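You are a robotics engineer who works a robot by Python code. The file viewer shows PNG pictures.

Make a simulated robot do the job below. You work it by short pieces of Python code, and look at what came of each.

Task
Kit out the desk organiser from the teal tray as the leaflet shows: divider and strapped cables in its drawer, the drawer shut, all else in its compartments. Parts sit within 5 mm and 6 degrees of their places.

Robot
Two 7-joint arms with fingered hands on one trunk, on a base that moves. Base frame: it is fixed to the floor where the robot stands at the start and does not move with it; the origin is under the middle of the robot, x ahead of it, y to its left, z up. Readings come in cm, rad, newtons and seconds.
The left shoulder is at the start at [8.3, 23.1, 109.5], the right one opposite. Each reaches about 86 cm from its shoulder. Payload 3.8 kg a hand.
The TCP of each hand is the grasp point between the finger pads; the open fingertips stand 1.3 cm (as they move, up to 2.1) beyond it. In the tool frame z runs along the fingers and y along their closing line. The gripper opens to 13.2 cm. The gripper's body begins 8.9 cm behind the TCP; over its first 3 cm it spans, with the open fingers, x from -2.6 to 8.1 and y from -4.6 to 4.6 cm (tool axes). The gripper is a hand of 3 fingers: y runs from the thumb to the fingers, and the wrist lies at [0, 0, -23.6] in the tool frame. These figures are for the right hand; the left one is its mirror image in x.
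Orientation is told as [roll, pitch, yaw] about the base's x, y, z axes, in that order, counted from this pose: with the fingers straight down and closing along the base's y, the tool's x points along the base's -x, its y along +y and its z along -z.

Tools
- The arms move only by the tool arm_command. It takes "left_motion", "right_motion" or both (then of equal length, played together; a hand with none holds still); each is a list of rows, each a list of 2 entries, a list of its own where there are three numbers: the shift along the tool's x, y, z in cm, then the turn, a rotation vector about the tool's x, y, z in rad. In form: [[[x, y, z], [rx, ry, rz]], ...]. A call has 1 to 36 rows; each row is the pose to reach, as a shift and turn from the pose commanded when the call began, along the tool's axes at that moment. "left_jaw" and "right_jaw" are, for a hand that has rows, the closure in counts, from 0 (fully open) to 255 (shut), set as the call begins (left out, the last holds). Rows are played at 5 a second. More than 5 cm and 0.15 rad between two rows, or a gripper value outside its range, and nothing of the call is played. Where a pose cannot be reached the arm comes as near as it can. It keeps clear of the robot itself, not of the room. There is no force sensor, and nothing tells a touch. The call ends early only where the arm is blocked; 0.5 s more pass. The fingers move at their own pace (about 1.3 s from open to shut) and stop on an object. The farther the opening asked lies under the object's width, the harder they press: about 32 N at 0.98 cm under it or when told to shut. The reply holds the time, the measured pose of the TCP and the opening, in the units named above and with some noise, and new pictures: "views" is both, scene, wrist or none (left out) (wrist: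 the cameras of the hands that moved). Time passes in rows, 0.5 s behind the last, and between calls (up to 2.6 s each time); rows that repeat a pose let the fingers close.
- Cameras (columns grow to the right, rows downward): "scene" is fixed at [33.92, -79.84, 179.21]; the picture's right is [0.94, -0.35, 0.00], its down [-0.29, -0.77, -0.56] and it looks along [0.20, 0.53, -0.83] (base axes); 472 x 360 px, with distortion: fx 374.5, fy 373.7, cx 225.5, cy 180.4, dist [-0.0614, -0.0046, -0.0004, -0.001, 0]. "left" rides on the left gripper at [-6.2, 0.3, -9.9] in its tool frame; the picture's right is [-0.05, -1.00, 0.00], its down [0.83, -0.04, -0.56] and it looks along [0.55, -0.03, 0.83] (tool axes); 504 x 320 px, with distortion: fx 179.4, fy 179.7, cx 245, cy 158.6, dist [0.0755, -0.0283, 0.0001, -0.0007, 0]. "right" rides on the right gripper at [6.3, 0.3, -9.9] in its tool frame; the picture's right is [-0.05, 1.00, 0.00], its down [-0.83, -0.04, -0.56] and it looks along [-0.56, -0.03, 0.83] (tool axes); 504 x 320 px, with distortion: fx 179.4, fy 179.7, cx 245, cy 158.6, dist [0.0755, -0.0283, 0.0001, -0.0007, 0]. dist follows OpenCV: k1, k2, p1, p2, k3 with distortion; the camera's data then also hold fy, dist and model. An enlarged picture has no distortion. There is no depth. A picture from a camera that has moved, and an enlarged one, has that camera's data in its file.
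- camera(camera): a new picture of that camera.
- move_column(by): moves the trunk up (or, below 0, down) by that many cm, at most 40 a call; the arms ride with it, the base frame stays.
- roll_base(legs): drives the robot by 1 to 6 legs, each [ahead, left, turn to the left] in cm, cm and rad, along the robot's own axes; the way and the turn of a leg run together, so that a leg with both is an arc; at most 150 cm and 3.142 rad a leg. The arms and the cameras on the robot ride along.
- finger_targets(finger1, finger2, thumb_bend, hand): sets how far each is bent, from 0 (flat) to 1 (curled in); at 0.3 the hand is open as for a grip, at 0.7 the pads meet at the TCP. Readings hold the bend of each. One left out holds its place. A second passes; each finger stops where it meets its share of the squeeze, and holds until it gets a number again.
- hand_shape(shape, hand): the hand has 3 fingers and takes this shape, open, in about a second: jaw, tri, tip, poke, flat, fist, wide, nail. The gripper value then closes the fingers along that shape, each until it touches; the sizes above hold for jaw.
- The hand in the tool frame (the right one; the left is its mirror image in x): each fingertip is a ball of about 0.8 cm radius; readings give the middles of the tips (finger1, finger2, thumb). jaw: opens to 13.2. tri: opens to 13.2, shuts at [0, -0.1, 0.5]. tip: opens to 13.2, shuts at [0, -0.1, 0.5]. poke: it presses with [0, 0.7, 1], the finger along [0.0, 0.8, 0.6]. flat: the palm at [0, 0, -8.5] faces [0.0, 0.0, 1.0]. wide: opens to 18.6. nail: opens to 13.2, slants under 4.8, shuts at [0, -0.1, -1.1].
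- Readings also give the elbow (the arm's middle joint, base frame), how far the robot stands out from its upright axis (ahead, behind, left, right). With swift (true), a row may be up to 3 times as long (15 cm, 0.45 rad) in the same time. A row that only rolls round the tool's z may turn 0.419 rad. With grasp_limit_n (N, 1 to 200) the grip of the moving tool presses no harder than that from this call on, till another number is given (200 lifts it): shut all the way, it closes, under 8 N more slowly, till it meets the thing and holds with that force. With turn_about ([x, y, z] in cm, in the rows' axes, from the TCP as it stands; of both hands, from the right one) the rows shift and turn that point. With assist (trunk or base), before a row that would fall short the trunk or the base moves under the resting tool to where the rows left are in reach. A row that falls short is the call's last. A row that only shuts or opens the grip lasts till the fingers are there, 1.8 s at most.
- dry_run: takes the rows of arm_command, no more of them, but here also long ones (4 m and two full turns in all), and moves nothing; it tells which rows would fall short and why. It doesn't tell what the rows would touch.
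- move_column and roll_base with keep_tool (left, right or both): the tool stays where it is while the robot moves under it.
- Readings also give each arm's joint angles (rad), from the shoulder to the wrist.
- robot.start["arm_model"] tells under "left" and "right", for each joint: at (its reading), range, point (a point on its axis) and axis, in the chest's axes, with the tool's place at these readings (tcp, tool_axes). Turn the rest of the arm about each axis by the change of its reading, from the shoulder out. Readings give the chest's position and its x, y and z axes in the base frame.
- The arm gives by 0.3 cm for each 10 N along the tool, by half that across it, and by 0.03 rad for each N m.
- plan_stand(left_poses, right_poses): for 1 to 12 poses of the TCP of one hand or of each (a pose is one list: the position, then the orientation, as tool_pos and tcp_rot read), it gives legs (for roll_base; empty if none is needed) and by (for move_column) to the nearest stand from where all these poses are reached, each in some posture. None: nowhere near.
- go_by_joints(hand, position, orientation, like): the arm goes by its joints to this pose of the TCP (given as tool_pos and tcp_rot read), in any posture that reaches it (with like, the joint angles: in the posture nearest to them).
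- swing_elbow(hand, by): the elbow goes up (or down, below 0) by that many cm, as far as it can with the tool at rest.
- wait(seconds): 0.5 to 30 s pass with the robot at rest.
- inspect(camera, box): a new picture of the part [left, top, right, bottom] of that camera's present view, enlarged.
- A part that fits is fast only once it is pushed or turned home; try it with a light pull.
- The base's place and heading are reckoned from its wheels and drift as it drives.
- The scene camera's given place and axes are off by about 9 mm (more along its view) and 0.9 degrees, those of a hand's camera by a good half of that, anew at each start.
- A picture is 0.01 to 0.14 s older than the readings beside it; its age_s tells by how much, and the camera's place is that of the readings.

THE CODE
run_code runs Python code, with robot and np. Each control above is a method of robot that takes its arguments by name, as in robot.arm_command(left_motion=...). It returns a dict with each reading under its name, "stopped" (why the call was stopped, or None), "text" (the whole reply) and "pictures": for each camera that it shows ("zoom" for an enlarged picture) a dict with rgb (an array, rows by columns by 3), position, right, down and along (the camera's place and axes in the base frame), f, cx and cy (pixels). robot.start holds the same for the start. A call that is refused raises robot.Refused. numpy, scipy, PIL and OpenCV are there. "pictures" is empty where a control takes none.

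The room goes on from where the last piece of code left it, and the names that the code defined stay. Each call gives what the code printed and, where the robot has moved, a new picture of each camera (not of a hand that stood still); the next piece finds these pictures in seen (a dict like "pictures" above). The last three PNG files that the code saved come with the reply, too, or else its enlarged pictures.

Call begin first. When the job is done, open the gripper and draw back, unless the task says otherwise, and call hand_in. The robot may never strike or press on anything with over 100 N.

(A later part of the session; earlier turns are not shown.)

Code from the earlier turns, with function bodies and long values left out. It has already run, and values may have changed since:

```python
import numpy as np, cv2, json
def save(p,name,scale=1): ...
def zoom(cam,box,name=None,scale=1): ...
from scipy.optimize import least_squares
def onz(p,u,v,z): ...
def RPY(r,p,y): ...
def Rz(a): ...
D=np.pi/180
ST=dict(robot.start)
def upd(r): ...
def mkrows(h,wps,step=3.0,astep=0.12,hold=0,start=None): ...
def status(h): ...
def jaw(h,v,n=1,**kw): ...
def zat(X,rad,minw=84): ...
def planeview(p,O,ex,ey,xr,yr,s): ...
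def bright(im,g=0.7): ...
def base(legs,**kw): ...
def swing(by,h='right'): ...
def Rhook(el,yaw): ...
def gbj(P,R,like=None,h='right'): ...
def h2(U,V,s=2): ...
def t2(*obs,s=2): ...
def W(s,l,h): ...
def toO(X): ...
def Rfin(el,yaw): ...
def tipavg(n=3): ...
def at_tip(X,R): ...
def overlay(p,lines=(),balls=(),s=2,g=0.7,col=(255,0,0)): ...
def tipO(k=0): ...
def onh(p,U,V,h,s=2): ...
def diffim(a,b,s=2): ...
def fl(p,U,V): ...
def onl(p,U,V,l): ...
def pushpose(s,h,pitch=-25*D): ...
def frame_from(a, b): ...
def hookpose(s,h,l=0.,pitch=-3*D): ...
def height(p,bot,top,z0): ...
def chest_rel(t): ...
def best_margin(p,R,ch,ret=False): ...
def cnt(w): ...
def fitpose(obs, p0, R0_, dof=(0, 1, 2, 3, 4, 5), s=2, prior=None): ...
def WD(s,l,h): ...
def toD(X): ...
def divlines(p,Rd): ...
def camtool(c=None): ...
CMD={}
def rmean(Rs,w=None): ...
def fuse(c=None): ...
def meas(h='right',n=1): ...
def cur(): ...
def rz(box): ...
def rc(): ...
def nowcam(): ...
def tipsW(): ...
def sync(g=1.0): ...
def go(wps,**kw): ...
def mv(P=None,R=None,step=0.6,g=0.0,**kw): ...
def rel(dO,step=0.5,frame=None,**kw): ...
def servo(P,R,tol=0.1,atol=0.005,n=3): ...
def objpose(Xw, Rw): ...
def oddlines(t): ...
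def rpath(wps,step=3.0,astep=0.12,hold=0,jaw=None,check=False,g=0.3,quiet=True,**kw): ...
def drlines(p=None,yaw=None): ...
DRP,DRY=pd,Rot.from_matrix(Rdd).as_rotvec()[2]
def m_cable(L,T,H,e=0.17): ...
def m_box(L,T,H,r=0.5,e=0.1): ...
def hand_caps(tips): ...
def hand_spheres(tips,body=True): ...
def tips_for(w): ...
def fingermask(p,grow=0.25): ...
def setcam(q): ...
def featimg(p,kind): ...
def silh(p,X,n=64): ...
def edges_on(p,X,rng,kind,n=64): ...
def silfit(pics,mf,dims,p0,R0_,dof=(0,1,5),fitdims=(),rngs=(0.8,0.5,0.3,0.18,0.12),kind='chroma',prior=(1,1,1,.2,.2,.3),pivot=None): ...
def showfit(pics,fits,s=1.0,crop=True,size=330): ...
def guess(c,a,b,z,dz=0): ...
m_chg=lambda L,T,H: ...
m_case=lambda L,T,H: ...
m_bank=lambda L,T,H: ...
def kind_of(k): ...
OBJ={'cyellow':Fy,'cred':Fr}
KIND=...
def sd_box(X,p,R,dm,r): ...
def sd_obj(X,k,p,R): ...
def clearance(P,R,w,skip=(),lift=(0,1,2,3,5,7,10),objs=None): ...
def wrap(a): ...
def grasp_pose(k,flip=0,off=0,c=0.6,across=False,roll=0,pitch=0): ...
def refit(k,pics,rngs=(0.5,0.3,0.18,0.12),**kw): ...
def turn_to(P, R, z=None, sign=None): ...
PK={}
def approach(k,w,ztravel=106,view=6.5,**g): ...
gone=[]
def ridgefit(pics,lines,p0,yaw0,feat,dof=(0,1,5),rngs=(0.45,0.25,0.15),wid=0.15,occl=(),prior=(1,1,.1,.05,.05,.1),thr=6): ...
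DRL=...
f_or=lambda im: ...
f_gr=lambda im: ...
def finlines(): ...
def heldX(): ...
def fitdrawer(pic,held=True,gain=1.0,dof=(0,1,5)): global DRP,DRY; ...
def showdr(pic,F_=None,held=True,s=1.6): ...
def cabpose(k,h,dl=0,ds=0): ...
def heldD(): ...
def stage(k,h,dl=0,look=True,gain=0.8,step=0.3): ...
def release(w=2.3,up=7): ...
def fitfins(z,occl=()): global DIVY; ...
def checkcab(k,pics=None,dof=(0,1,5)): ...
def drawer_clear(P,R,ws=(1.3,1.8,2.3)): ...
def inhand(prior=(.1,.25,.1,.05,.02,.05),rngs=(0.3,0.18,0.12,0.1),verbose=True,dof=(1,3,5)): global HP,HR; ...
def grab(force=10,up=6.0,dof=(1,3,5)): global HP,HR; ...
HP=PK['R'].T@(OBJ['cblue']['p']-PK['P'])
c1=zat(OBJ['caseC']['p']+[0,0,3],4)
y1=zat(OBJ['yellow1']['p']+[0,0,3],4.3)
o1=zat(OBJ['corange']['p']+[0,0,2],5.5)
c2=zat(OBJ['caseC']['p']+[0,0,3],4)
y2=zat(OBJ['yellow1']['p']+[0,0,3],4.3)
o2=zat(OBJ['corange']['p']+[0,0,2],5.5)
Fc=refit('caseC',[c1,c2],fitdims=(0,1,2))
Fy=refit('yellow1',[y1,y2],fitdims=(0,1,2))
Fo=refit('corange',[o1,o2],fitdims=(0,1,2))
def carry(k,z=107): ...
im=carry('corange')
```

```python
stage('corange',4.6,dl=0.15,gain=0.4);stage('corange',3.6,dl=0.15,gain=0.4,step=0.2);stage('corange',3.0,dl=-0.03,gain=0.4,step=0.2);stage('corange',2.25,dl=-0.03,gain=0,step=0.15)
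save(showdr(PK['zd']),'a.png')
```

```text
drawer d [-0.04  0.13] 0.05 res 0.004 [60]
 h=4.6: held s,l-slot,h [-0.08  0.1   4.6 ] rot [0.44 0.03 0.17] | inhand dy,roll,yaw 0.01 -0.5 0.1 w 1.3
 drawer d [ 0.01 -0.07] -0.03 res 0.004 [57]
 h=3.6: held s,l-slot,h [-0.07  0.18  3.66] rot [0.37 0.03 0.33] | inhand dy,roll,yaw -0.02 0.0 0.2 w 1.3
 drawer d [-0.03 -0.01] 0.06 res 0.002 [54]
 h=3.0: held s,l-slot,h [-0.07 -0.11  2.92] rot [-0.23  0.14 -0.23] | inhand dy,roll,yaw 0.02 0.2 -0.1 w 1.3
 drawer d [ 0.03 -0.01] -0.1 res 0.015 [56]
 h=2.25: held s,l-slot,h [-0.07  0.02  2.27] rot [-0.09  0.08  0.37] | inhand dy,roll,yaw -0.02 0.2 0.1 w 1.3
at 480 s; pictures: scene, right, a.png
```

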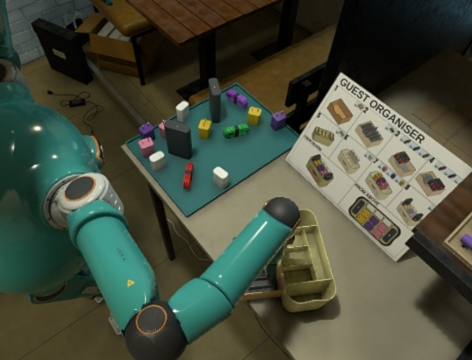

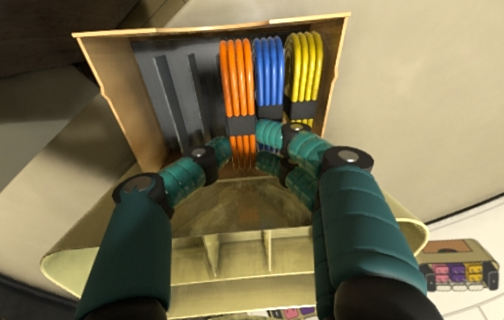

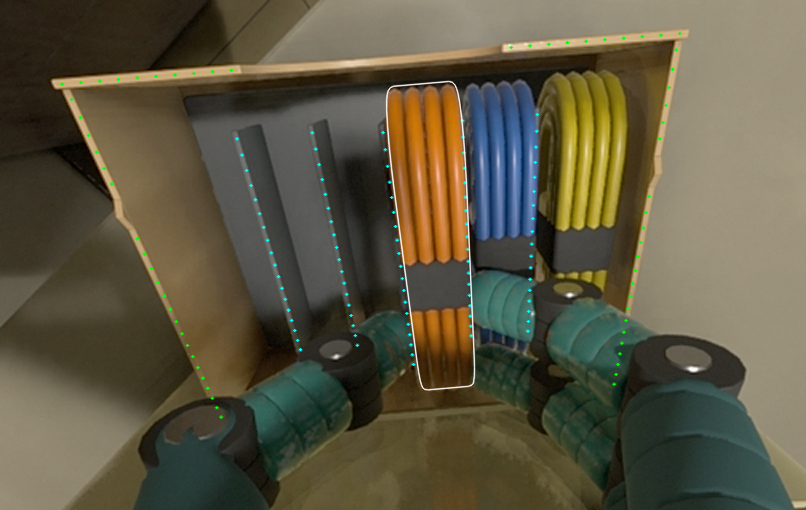

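```python
release(2.2);rel([-1.8,0,0],step=1);jaw('right',cnt(7));save(checkcab('corange'),'a.png')
go([(WD(-2,0,18),RPY(0,0,DRY))])
save(approach('cgreen',2.7,ztravel=107,flip=0,off=0.3),'b.png')
```

```text
drawer d [-0.04  0.04] -0.04 res 0.014 [54]
 placed corange [ 0.26 -0.11  0.48] -0.4 0.032 [57]
 fins d -0.01 -0.14 [40]
 refit cgreen d [ 0.1 -0.   0. ] dyaw 0.1 res 0.021 [56] 
 refit cgreen d [-0.02  0.02  0.  ] dyaw -0.4 res 0.026 [57, 57] 
 clearance (1.88, 'bank2')
servo err [-0.05  0.01 -0.01] 0.06 n 1
 at grasp err [-0.05  0.03 -0.04]
 tips in object [[-0.92, 2.26, 3.19], [1.47, 2.25, 3.17], [0.18, -2.21, 3.2]]
at 498 s; pictures: scene, right, a.png, b.png
```

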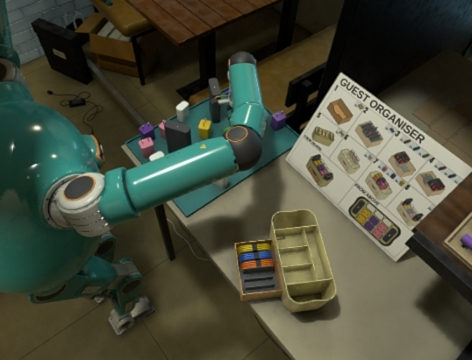

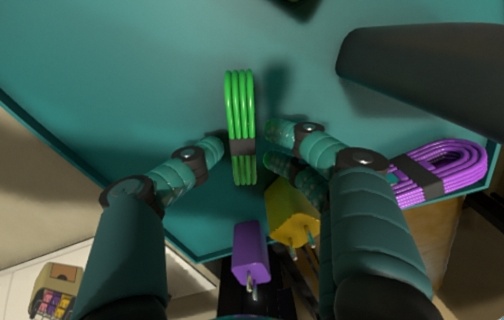

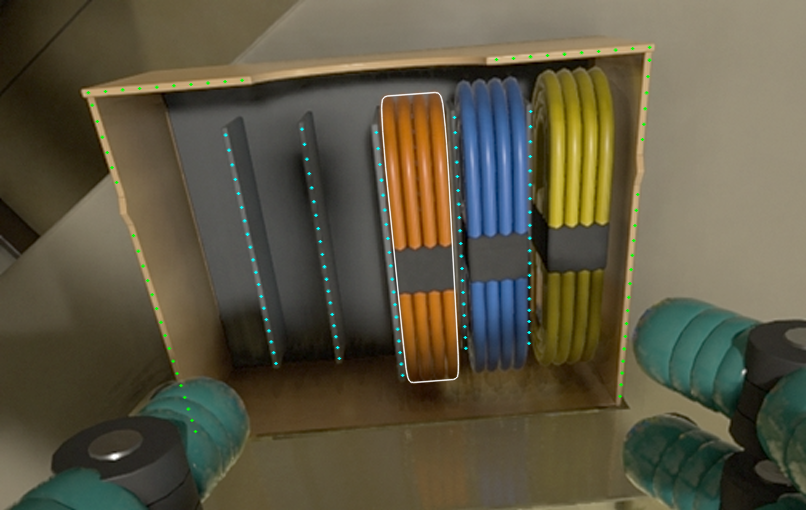

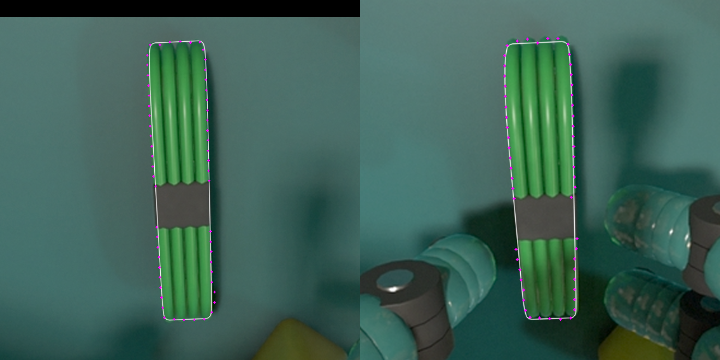

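```python
im=carry('cgreen',z=105)
stage('cgreen',5.5,gain=0.5);stage('cgreen',4.7,dl=-0.15,gain=0.4);stage('cgreen',3.6,dl=-0.15,gain=0.4,step=0.2);stage('cgreen',3.0,dl=0.03,gain=0.4,step=0.2);stage('cgreen',2.25,dl=0.03,gain=0,step=0.15)
save(showdr(PK['zd']),'a.png')
```

```text
width 1.38 [[1.2, 1.5, 0.5], [-1.24, 1.52, 0.5], [0.03, -1.4, 0.4]]
 inhand change [0.   0.12 0.  ] [-1.27  0.    0.75] res 0.018 [44] w 1.38
[(2.8, (0.91, 'corange')), (2.6, (0.71, 'corange')), (2.4, (0.51, 'corange')), (2.2, (0.31, 'corange')), (2.0, (0.11, 'corange'))]
 drawer d [ 0.03 -0.03] -0.01 res 0.015 [51]
 h=5.5: held s,l-slot,h [-0.09  0.07  5.49] rot [1.23 0.   0.06] | inhand dy,roll,yaw -0.01 0.9 -0.1 w 1.27
 drawer d [-0.02  0.01] -0.03 res 0.006 [50]
 h=4.7: held s,l-slot,h [-0.04 -0.09  4.74] rot [-1.14  0.18 -0.08] | inhand dy,roll,yaw 0.0 -1.4 -0.2 w 1.27
 drawer d [ 0.08 -0.04] 0.0 res 0.005 [46]
 h=3.6: held s,l-slot,h [-0.05 -0.17  3.51] rot [0.57 0.02 0.02] | inhand dy,roll,yaw -0.01 0.7 0.1 w 1.27
 drawer d [-0.1   0.02] 0.0 res 0.01 [47]
 h=3.0: held s,l-slot,h [0.06 0.09 2.82] rot [ 0.71  0.16 -0.01] | inhand dy,roll,yaw 0.0 0.6 -0.1 w 1.27
 drawer d [0.03 0.09] -0.05 res 0.015 [43]
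 h=2.25: held s,l-slot,h [-0.12  0.04  2.33] rot [ 0.22  0.12 -0.1 ] | inhand dy,roll,yaw -0.0 -0.1 -0.1 w 1.27
at 517 s; pictures: scene, right, a.png
```

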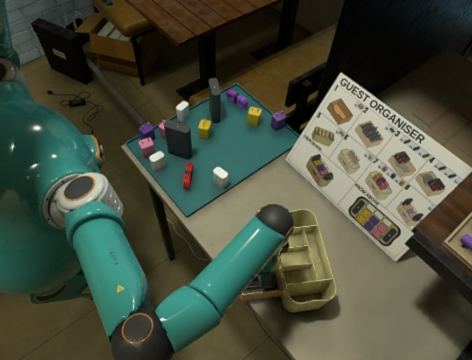

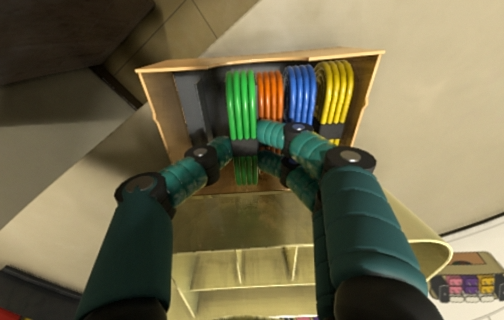

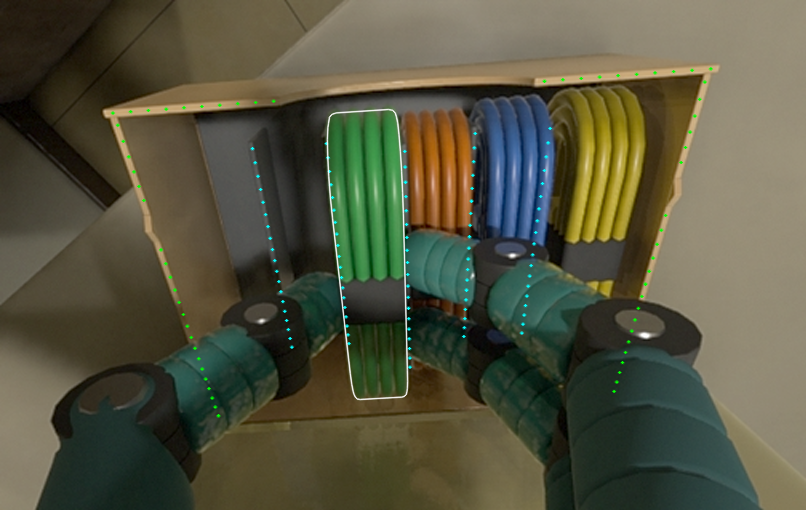

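```python
release(2.2);jaw('right',cnt(7));save(checkcab('cgreen'),'a.png')
go([(WD(-2,0,19),RPY(0,0,DRY))]);turn_to(np.array([58,-28,109.]),RPY(0,0,-50*D),z=109)
def turnbase(hd):
    x,y,h0=ST['robot x, y, heading'];base([[0,0,float(hd-h0)]]);meas();sync();status('right')
HD0=ST['robot x, y, heading'][2]
turnbase(36*D)
r=robot.dry_run(right_motion=mkrows('right',[(OBJ['cpurple']['p']+[0,0,16],RPY(0,0,-61*D)),(OBJ['cpurple']['p']+[0,0,3.7],None)],start=(CMD['p'],CMD['R'])));print(r['text'])
```

```text
drawer d [0.01 0.  ] 0.06 res 0.008 [56]
 placed cgreen [ 0.13 -0.09  0.48] -0.3 0.041 [57]
 fins d 0.01 0.1 [16]
[] None [6.18, -14.6, 0.632]
right p [ 59.88 -13.51 108.78] rpy [ -0.11  -0.06 -34.55] w 6.96 q [ 2.1   1.56 -1.26  1.86  1.98 -1.81  0.49] elb [ 54.18 -41.72 124.07] t 527.0
every row is in reach
right fingertips at the last pose, as now bent (base frame): [[73.0, 10.0, 91.5], [74.2, 7.9, 91.5], [66.0, 4.7, 91.6]]
at 527 s; pictures: scene, right, left, a.png
```

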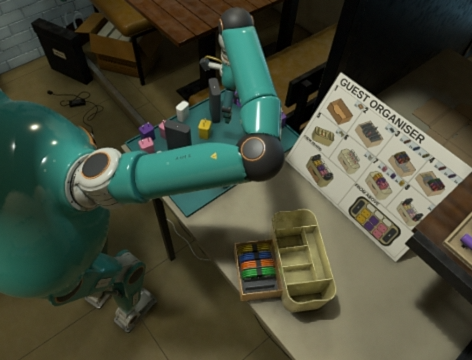

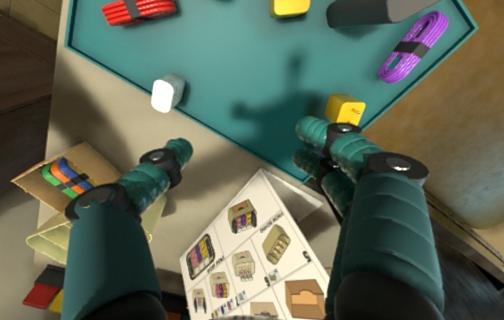

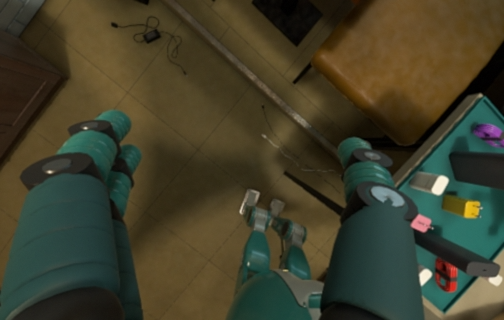

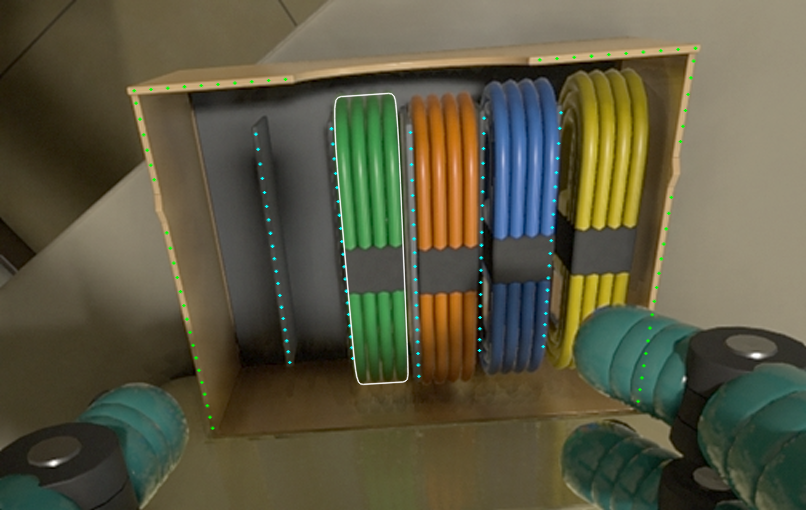

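```python
save(approach('cpurple',2.7,ztravel=105,flip=0,off=0.3),'b.png');status('right')
```

```text
refit cpurple d [ 0.14 -0.01  0.  ] dyaw -0.3 res 0.03 [61] 
 refit cpurple d [ 0.04 -0.05  0.  ] dyaw -0.0 res 0.021 [61, 63] 
 clearance (1.8, 'bank2')
servo err [-0.05 -0.09 -0.07] 0.29 n 1
 at grasp err [-0.08  0.11  0.15]
servo err [-0.02  0.07  0.03] 0.24 n 0
 tips in object [[-0.85, 1.97, 3.16], [1.58, 2.08, 3.19], [0.37, -2.34, 3.33]]
right p [70.17  6.47 92.04] rpy [ -0.     0.29 -61.31] w 2.78 q [ 1.9   0.86 -1.4   1.04  1.71 -1.54  0.72] elb [ 57.14 -20.52 115.8 ] t 537.2
at 537 s; pictures: scene, right, b.png
```

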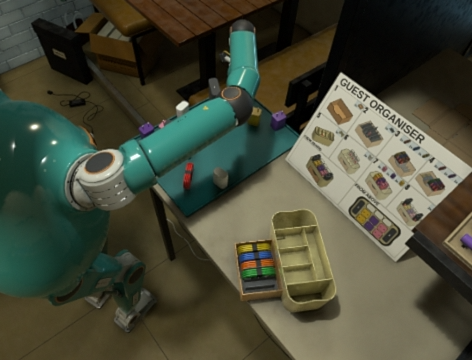

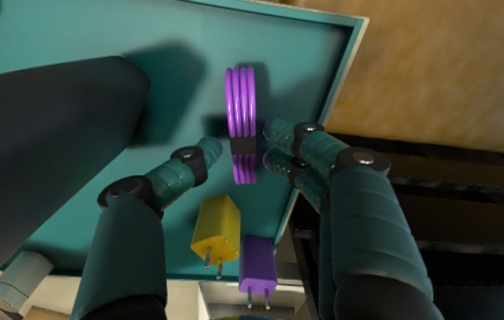

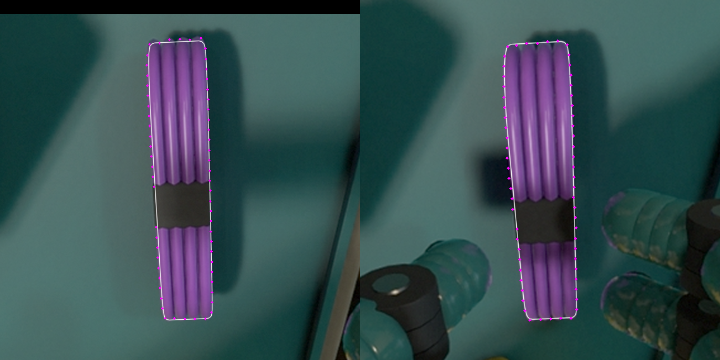

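```python
k='cpurple';im=grab();print([(h,drawer_clear(*cabpose(k,h))) for h in (2.6,2.4,2.2,2.0)])
mv(np.r_[CMD['p'][:2],105.5],step=2,g=0.3);turn_to(np.array([62,-14,108.]),RPY(0,0,-25*D),z=105.5)
go([(np.array([61,-15,108.]),None)])
turnbase(HD0)
P,R=cabpose(k,11.5,ds=-1.0);turn_to(P,R,z=106);meas()
z=zat(WD(-0.5,0,4),7.5);F_=ridgefit([z],DRL,DRP,DRY,f_or,rngs=(0.9,0.6,0.3,0.15),occl=[heldX()]);print(F_['x'],F_['res'],F_['n']);DRP,DRY=F_['p'],F_['yaw']
go([cabpose(k,6.8,ds=-0.3)],step=1.5)
stage(k,5.5,gain=0.5);stage(k,4.0,gain=0.4);stage(k,3.0,gain=0.4,step=0.2)
save(showdr(PK['zd']),'a.png')
```

```text
width 1.49 [[1.19, 1.47, 0.58], [-1.28, 1.65, 0.52], [0.04, -1.44, 0.35]]
 inhand change [0.   0.09 0.  ] [-0.35  0.    0.52] res 0.021 [46] w 1.49
[(2.6, (0.58, 'wall')), (2.4, (0.47, 'cgreen')), (2.2, (0.27, 'cgreen')), (2.0, (0.07, 'cgreen'))]
[] None [6.39, -15.45, 0.359]
right p [ 58.76 -29.83 107.93] rpy [ -0.23  -0.23 -40.74] w 1.49 q [ 2.07  1.61 -1.24  1.87  1.97 -1.81  0.29] elb [ 44.52 -54.89 123.63] t 547.3
[-0.04 -0.07  0.  ] 0.002723890359836994 [60]
 drawer d [0.04 0.04] 0.03 res 0.012 [51]
 h=5.5: held s,l-slot,h [-0.03  0.04  5.5 ] rot [-0.85 -0.06  0.65] | inhand dy,roll,yaw -0.02 -0.9 0.6 w 1.49
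 drawer d [-0.01  0.11] -0.05 res 0.013 [48]
 h=4.0: held s,l-slot,h [-0.05  0.03  4.01] rot [ 0.22 -0.04  0.53] | inhand dy,roll,yaw -0.04 0.0 0.4 w 1.49
 drawer d [ 0.08 -0.17] 0.01 res 0.009 [45]
 h=3.0: held s,l-slot,h [-0.14  0.11  2.93] rot [ 0.38 -0.1  -0.17] | inhand dy,roll,yaw -0.0 0.2 -0.2 w 1.49
at 558 s; pictures: scene, right, left, a.png
```

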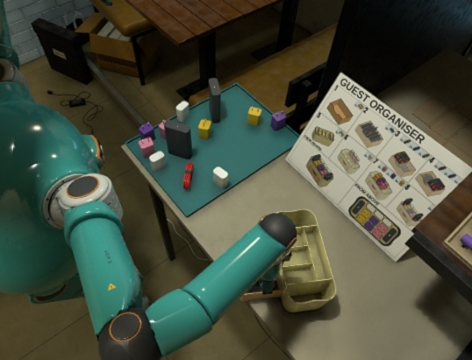

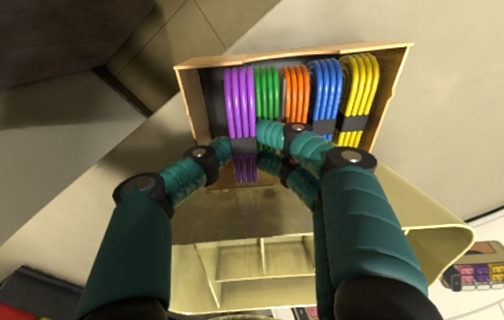

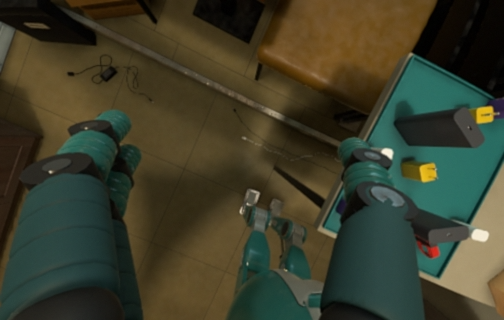

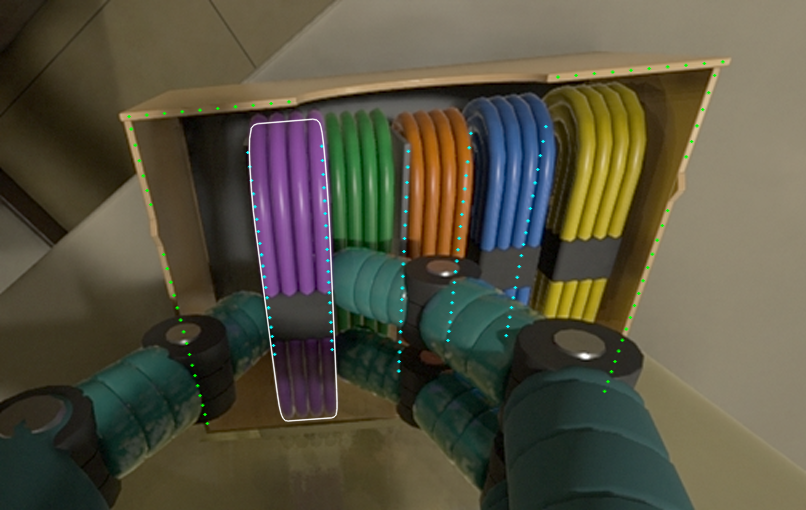

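```python
HP=HP+[0.15,0,0]
e=stage(k,2.9,gain=0.4,step=0.2);e=stage(k,2.25,gain=0,step=0.15)
save(showdr(PK['zd'],s=1.3),'b.png')
if abs(e[1])<0.16 and abs(e[2])<0.2:
    release(2.3);jaw('right',cnt(7));save(checkcab(k),'a.png')
```

```text
drawer d [-0.08  0.07] 0.05 res 0.005 [46]
 h=2.9: held s,l-slot,h [-0.06 -0.11  2.94] rot [ 0.59  0.06 -0.82] | inhand dy,roll,yaw 0.0 0.7 -0.6 w 1.36
 drawer d [ 0.04 -0.02] -0.02 res 0.014 [45]
 h=2.25: held s,l-slot,h [0.   0.1  2.14] rot [0.09 0.05 0.07] | inhand dy,roll,yaw 0.0 0.0 -0.1 w 1.36
 drawer d [0.01 0.03] 0.04 res 0.01 [60]
 placed cpurple [0.12 0.03 0.48] 0.5 0.027 [60]
 fins d 0.0 0.0 [0]
at 566 s; pictures: scene, right, b.png, a.png
```

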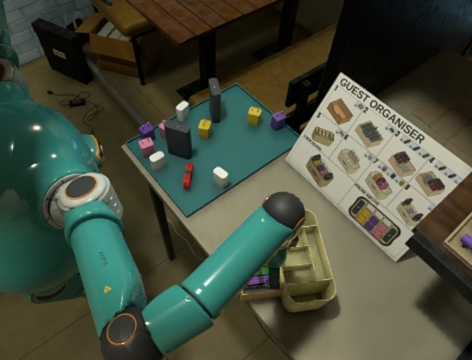

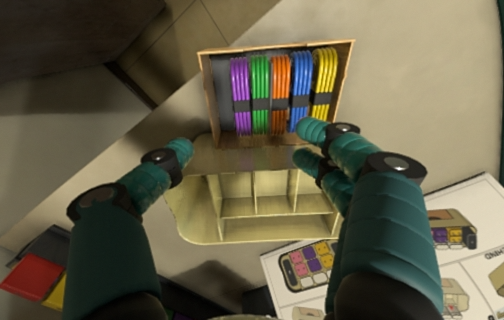

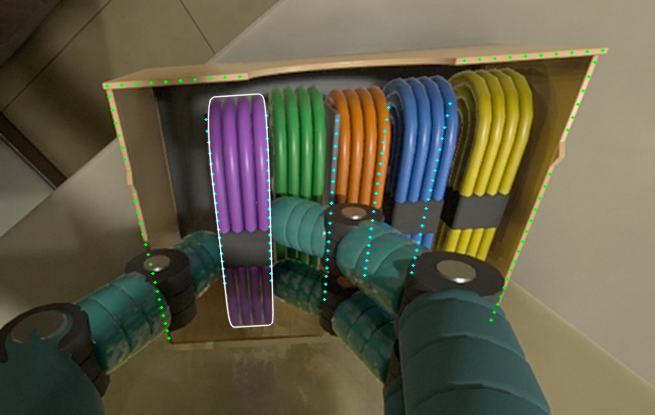

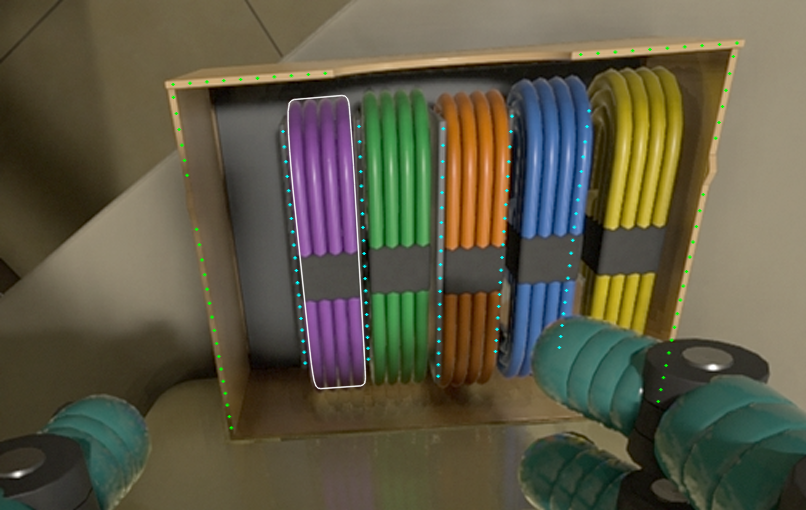

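```python
k='cred';go([(WD(-2,0,18),RPY(0,0,DRY))])
im=approach(k,2.7,ztravel=106,flip=0,off=0.2)
im2=carry(k,z=105);save(np.hstack([im,im2]),'b.png')
stage(k,5.6,gain=0.5);stage(k,4.2,gain=0.4);stage(k,3.2,gain=0.4,step=0.2)
save(showdr(PK['zd'],s=1.4),'a.png')
```

```text
refit cred d [-0.08  0.06  0.  ] dyaw -0.0 res 0.022 [64] 
 refit cred d [-0.02 -0.03  0.  ] dyaw -0.0 res 0.02 [64, 64] 
 clearance (2.34, 'caseB')
servo err [-0.14  0.04  0.13] 0.05 n 1
 at grasp err [ 0.22  0.06 -0.12]
servo err [ 0.07  0.04 -0.01] 0.29 n 1
 tips in object [[-1.03, 2.22, 3.19], [1.33, 2.25, 3.21], [0.16, -2.12, 3.35]]
 width 1.49 [[1.16, 1.49, 0.47], [-1.19, 1.49, 0.45], [-0.02, -1.53, 0.24]]
 inhand change [0.   0.07 0.  ] [-1.93  0.    1.12] res 0.012 [46] w 1.49
[(2.8, (0.25, 'wall')), (2.6, (0.07, 'wall')), (2.4, (-0.11, 'wall')), (2.2, (-0.28, 'wall')), (2.0, (-0.42, 'wall'))]
large tracking error [0.13 0.18 0.44]
 drawer d [-0.09 -0.08] -0.06 res 0.003 [43]
 h=5.6: held s,l-slot,h [0.   0.07 5.53] rot [-0.09 -0.07 -0.05] | inhand dy,roll,yaw 0.0 0.3 -0.0 w 1.49
 drawer d [0.11 0.03] -0.02 res 0.005 [42]
 h=4.2: held s,l-slot,h [ 0.   -0.05  4.35] rot [ 1.15 -0.13  0.22] | inhand dy,roll,yaw -0.04 1.2 0.2 w 1.34
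 drawer d [-0.04 -0.06] 0.02 res 0.007 [42]
 h=3.2: held s,l-slot,h [-0.06  0.04  3.3 ] rot [0.4  0.07 0.11] | inhand dy,roll,yaw 0.01 0.3 -0.1 w 1.34
at 595 s; pictures: scene, right, b.png, a.png
```

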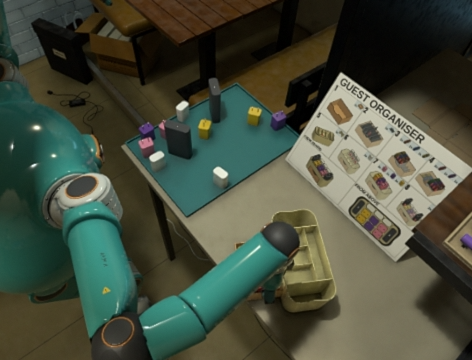

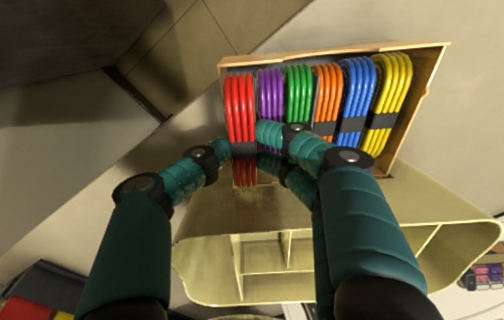

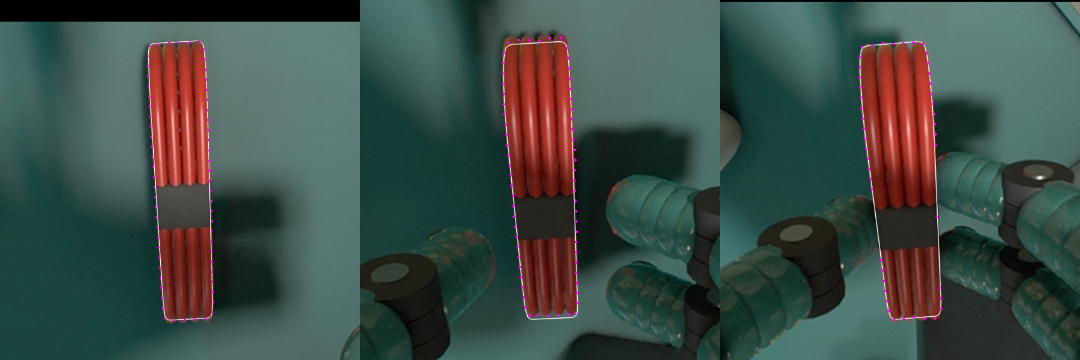

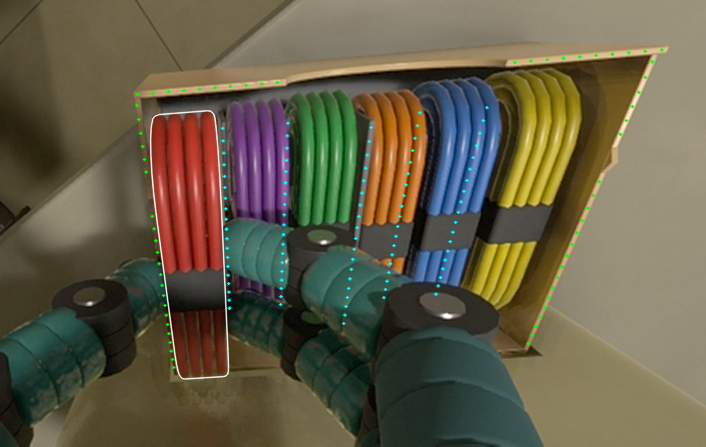

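```python
e=stage(k,2.8,dl=-0.03,gain=0.3,step=0.15)
if abs(e[1])>0.13: e=stage(k,2.75,dl=-0.03,gain=0.3,step=0.15)
if abs(e[1])<0.15:
    release(2.2);rel([0,3,0],step=1);jaw('right',cnt(9));save(checkcab(k),'a.png')
```

```text
drawer d [-0.05 -0.03] 0.05 res 0.001 [42]
 h=2.8: held s,l-slot,h [-0.05  0.04  2.79] rot [ 1.14  0.08 -0.74] | inhand dy,roll,yaw -0.02 0.8 -0.8 w 1.41
 drawer d [0.05 0.03] 0.03 res 0.009 [57]
 placed cred [ 0.1  -0.06  0.48] 0.7 0.023 [58]
 fins d 0.0 0.0 [0]
at 603 s; pictures: scene, right, a.png
```

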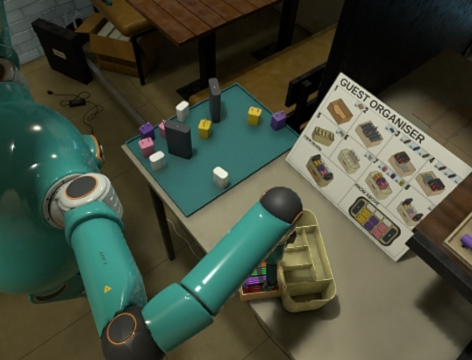

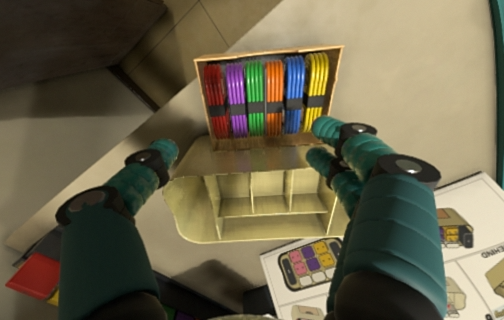

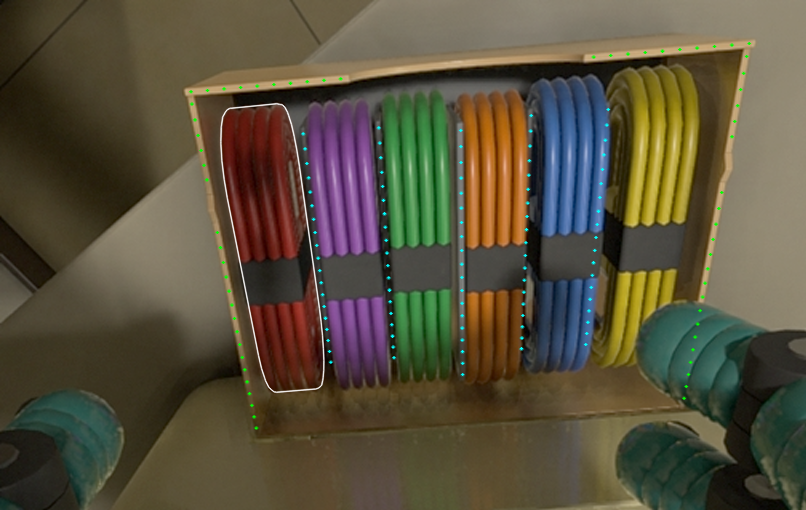

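```python
jaw('right',0)
go([(WD(6,0,19),RPY(0,0.15,DRY))]);meas();E1=zat(WD(9.5,0,8),8.3);E1d=zat(WD(4.7,0,5),5);save(bright(E1['rgb']),'a.png',2)
turn_to(WD(6,12,19),RPY(0,0.0,DRY-70*D),z=WD(0,0,19)[2]);meas();E2=zat(WD(10,0,8),9);E2d=zat(WD(0,0,3),8);save(bright(E2['rgb']),'b.png',2);save(bright(E1d['rgb']),'c.png',2)
```

```text
at 608 s; pictures: scene, right, a.png, b.png, c.png
```

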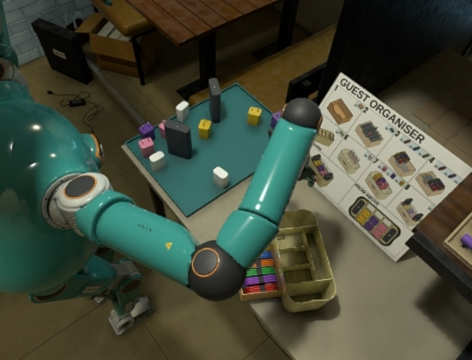

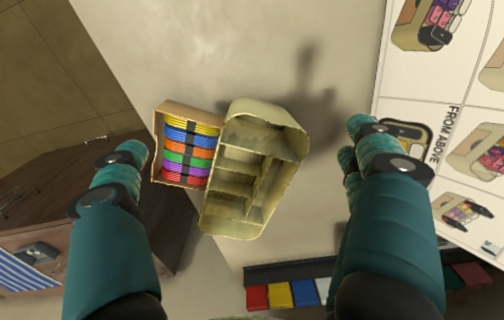

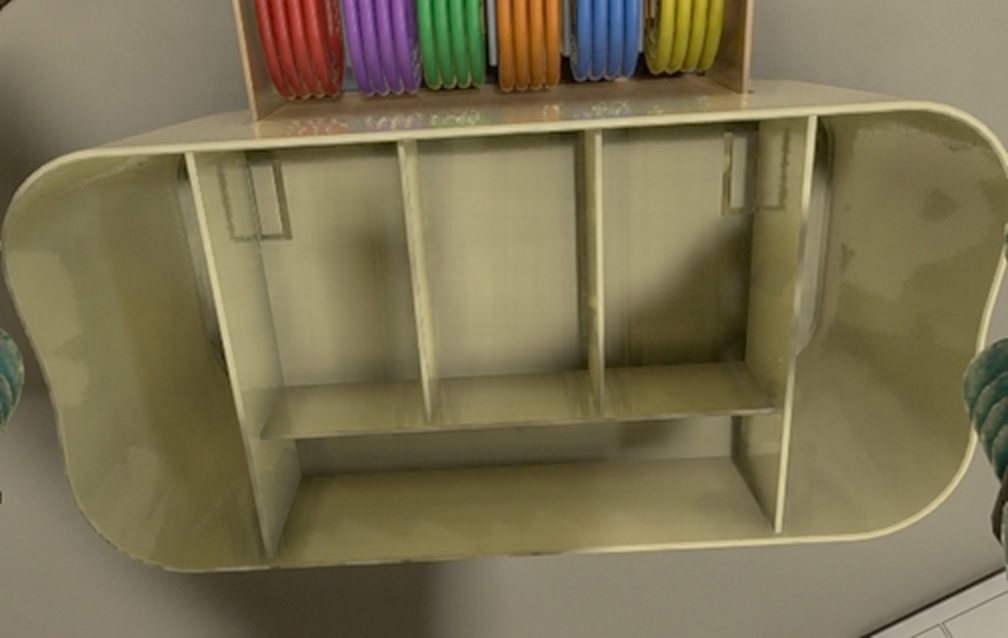

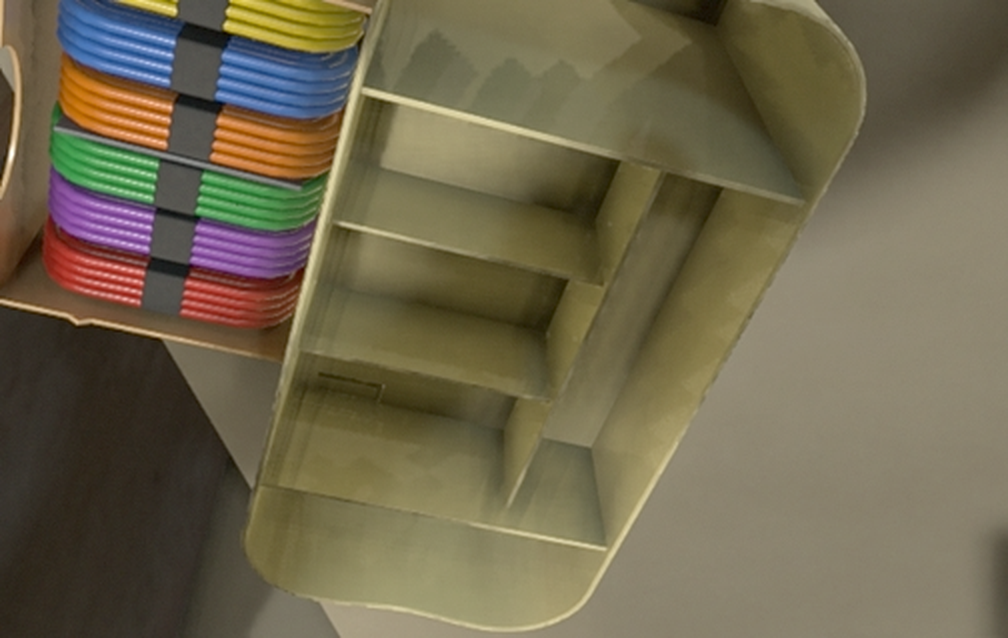

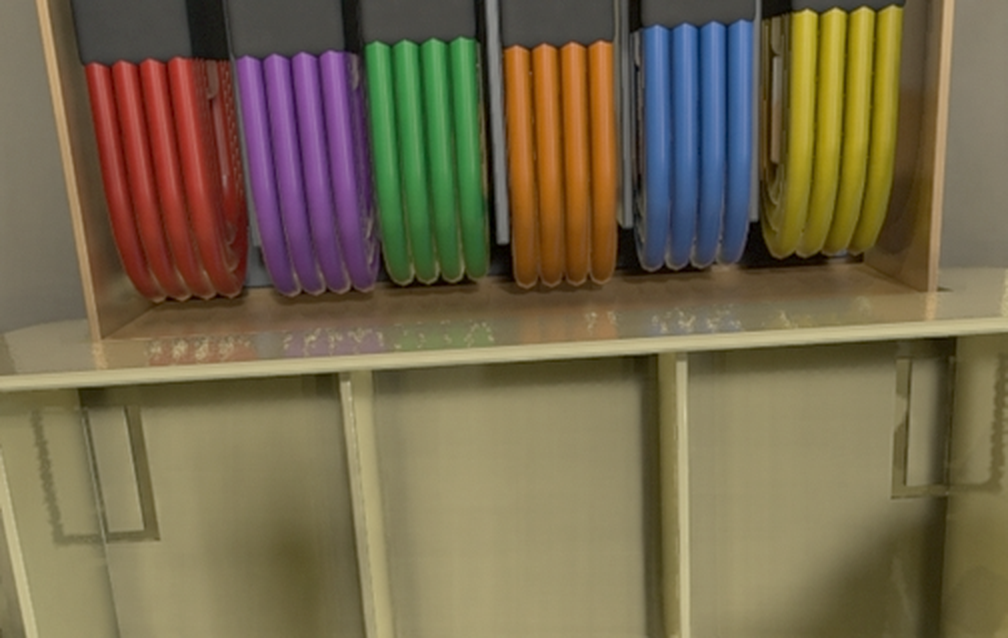

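```python
K=dict(Lf=((812,116),(364,92)),Lr=((779,532),(804,201)),Rf=((189,153),(261,484)),Rr=((268,556),(606,548)),dLf=((599,130),(334,223)),dLr=((602,414),(603,285)),dRf=((401,141),(302,351)),dRr=((429,424),(553,401)),mR=((262,438),(507,507)),floorRr=((301,477),(592,447)))
K={k:t2((E1,*a),(E2,*b)) for k,(a,b) in K.items()}
v=(K['Lf'][0]+K['Lr'][0]-K['Rf'][0]-K['Rr'][0]);u=(K['Lr'][0]+K['Rr'][0]-K['Lf'][0]-K['Rf'][0])
BY=(np.arctan2(-v[0],v[1])*1.3+np.arctan2(u[1],u[0]))/2.3;BP=sum(K[k][0] for k in ('Lf','Lr','Rf','Rr'))/4;BP[2]=87.92
def WB(s,l,h): return BP+Rz(BY)@np.array([s,l,h])
def toB(X): return Rz(-BY)@(np.array(X)-BP)
print(BP,BY/D,'drawer in body',toB(DRP),(DRY-BY)/D)
for k,(X,e) in K.items(): print(k,toB(X),e)
print('floor',[toB(onz(E1,*h2(*uv),87.92+5.7)) for uv in [(735,457),(301,477),(746,363),(281,387)]])
save(bright(planeview(E1,WB(0,0,10.1),Rz(BY)@[0,-1,0],Rz(BY)@[-1,0,0],(-12.5,12.5),(-7,7),40)),'a.png')
```

```text
[ 63.31 -52.98  87.92] -12.55028879800439 drawer in body [-10.02  -0.09   0.  ] -0.3088624564431125
Lf [-5.34  6.82  9.62] [0.0, 0.0]
Lr [5.34 6.88 9.6 ] [0.05, 0.05]
Rf [-5.36 -6.82  9.55] [0.05, 0.05]
Rr [ 5.36 -6.88  9.52] [0.05, 0.05]
dLf [-5.19  2.31  8.56] [0.05, 0.05]
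dLr [2.05 2.3  8.56] [0.07, 0.07]
dRf [-5.18 -2.25  8.55] [0.03, 0.03]
dRr [ 2.16 -2.28  8.44] [0.05, 0.05]
mR [ 2.09 -6.63  8.88] [0.05, 0.05]
floorRr [ 5.17 -6.72  5.65] [0.03, 0.03]
floor [array([5.25, 6.61, 5.7 ]), array([ 5.17, -6.71,  5.7 ]), array([2.14, 6.77, 5.7 ]), array([ 2.11, -6.84,  5.7 ])]
at 608 s; pictures: a.png
```

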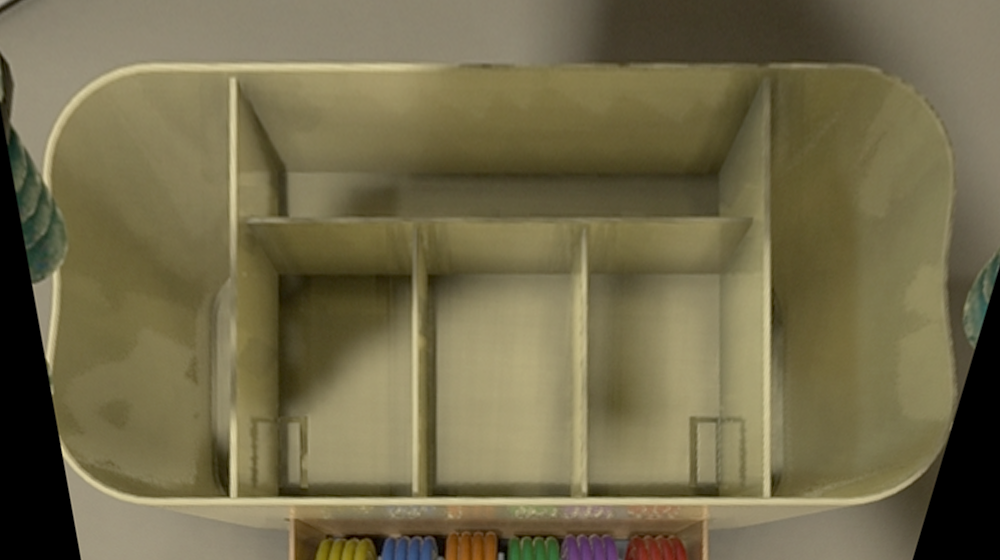

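```python
BL=dict(front=((-5.47,-8,10.1),(-5.47,8,10.1)),rear=((5.47,-8,10.1),(5.47,8,10.1)),L=((-5,6.85,9.6),(5,6.85,9.6)),R=((-5,-6.85,9.6),(5,-6.85,9.6)),dL=((-5,2.28,8.55),(1.8,2.28,8.55)),dR=((-5,-2.28,8.55),(1.8,-2.28,8.55)),mid=((2.12,-6.5,8.9),(2.12,6.5,8.9)))
for k,L in BL.items():
    F_=ridgefit([E1,E2],[L],BP,BY,f_gr,dof=((0,2) if k in('front','rear','mid') else (1,2)),thr=5,prior=(1,1,1,1,1,1),rngs=(0.3,0.2,0.15));print(k,F_['x'],round(F_['res'],3),F_['n'])
upd(robot.finger_targets(finger1=0.48,finger2=0.48,thumb_bend=0.48,hand='right'));meas();T=np.array(ST['right_fingertips']);print(T)
def pushpose(s,h,l=0.,pitch=-15*D,yaw=None):
    yaw=BY if yaw is None else yaw
    def f(g):
        R=RPY(0,pitch,yaw+g[0]);a=Rz(-yaw)@R@T[1];b=Rz(-yaw)@R@T[2];return [(a[0]+0.76)-(b[0]+0.84)]
    g=least_squares(f,[0]).x[0];R=RPY(0,pitch,yaw+g);a=Rz(-BY)@R@T[1];b=Rz(-BY)@R@T[2];m=(a+b)/2
    return WB(s-m[0]-0.8,l-m[1],h-b[2]),R
turn_to(pushpose(-14,18)[0],pushpose(-14,18)[1],z=WD(0,0,19)[2])
r=robot.dry_run(right_motion=mkrows('right',[pushpose(-16,9),pushpose(-16,2.6),pushpose(-5,2.6)],start=(CMD['p'],CMD['R'])));print(r['text'])
```

```text
front [-0.07  0.05] 0.002 [53, 50]
rear [-0.75  0.89] 0.003 [33, 33]
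L [-0.   -0.01] 0.004 [26, 28]
R [ 0.01 -0.06] 0.009 [32, 15]
dL [ 0.01 -0.11] 0.005 [22, 15]
dR [ 0.12 -0.1 ] 0.025 [22, 10]
mid [-0.82  1.57] 0.018 [21, 23]
[[ 1.24  6.13  0.77]
 [-1.12  5.86  0.78]
 [ 0.05 -6.97  0.47]]
right hand would fall short: row 3, 4, 5, 6, 7 (row 3: joint 2, 4 at its end (1 is at the shoulder); short by 0.6 cm and 0.0 rad; another posture of the arm reaches the last pose; with assist the robot looks for a place from which the rows are in reach)
right fingertips at the last pose, as now bent (base frame): [[56.5, -46.6, 90.2], [58.8, -46.9, 90.8], [56.5, -55.7, 90.6]]
at 612 s; pictures: scene, right
```

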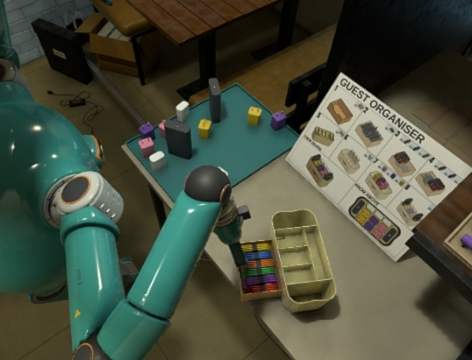

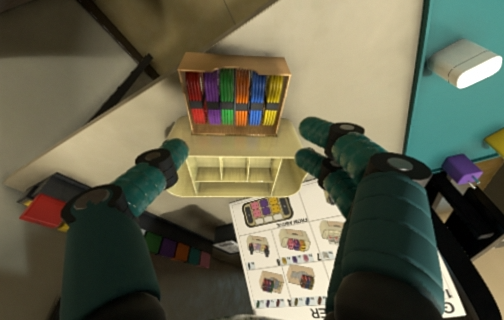

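```python
BL=dict(front=((-5.54,-8,10.15),(-5.54,8,10.15)),L=((-5,6.85,9.58),(5,6.85,9.58)),R=((-5,-6.85,9.58),(5,-6.85,9.58)),dL=((-5,2.28,8.5),(1.8,2.28,8.5)),dR=((-5,-2.28,8.5),(1.8,-2.28,8.5)))
def fitbody(pics,occl=(),rngs=(0.45,0.25,0.15),gain=1.0,keys=None):
    global BP,BY
    F_=ridgefit(pics,[BL[k] for k in (keys or BL)],BP,BY,f_gr,thr=6,occl=occl,rngs=rngs);print(' body d',F_['x'][:2],round(F_['x'][2]/D,2),'res',round(F_['res'],3),F_['n'])
    BP=BP+gain*(F_['p']-BP);BY=BY+gain*wrap(F_['yaw']-BY);return F_
def bodylines():
    L=[list(v) for v in BL.values()]+[[(2.12,-6.8,8.9),(2.12,6.8,8.9)],[(5.54,-8,10.15),(5.54,8,10.15)]]
    return [([WB(*x) for x in l],(0,255,0)) for l in L]
base([[-7,0,0]]);meas();sync();T=np.array(ST['right_fingertips']);print(T)
go([pushpose(-11,17,pitch=-8*D)]);meas()
z=zat(WB(-5,0,6),9.5);fitbody([z]);fitdrawer(z,held=False);print(toB(DRP),(DRY-BY)/D)
save(overlay(z,bodylines()+drlines(),s=1.6),'a.png')
go([pushpose(-16.3,10,l=-0.05),(*pushpose(-16.0,2.7,l=-0.05),1.0)]);servo(*pushpose(-15.4,2.7,l=-0.05),tol=0.12)
print([toB(t) for t in tipsW()]);status('right')
```

```text
[] None [0.02, -17.57, 0.357]
[[ 1.21  4.36  0.45]
 [-1.15  4.43  0.46]
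 [ 0.05 -4.47  0.38]]
 body d [-0.13 -0.08] 0.05 res 0.002 [122]
 drawer d [-0.    0.04] -0.02 res 0.006 [40]
[-9.89  0.03  0.  ] -0.3797724391685084
servo err [ 0.01 -0.09  0.03] 0.13 n 0
[array([-18.44,   4.18,   2.29]), array([-16.19,   4.52,   2.89]), array([-16.28,  -4.45,   2.67])]
right p [ 46.65 -49.37  90.95] rpy [ -0.06 -14.95  -5.56] w 7.57 q [ 1.92  2.31 -1.75  2.39  1.46 -1.16 -0.59] elb [ 18.69 -67.73 121.23] t 619.1
at 619 s; pictures: scene, right, left, a.png
```

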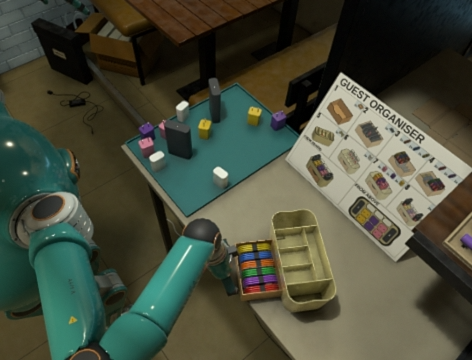

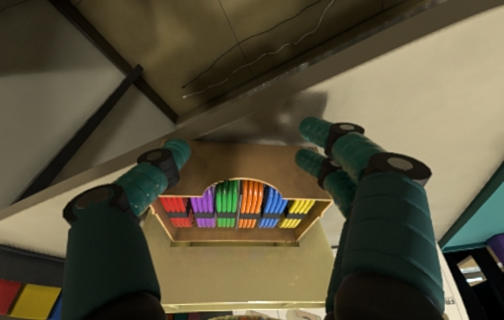

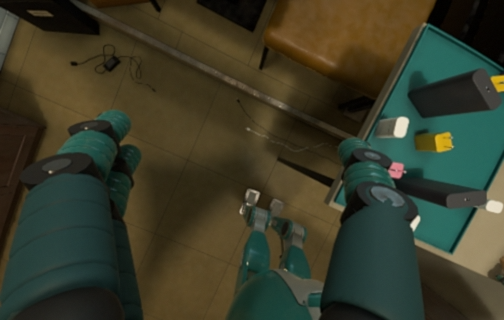

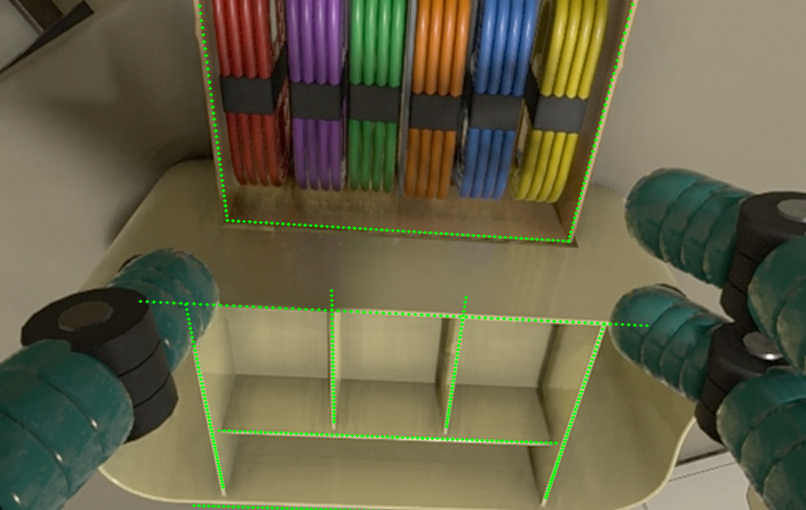

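```python
PSI=BY;box=[235,200,345,320]
za=zoom('scene',box);rel([3.2,0,0],step=0.3);print([toB(t) for t in tipsW()][1:]);zb=zoom('scene',box);save(diffim(za,zb,1.5),'a.png')
```

```text
[array([-12.76,   4.32,   2.82]), array([-12.96,  -4.74,   2.84])]
at 622 s; pictures: scene, right, a.png
```

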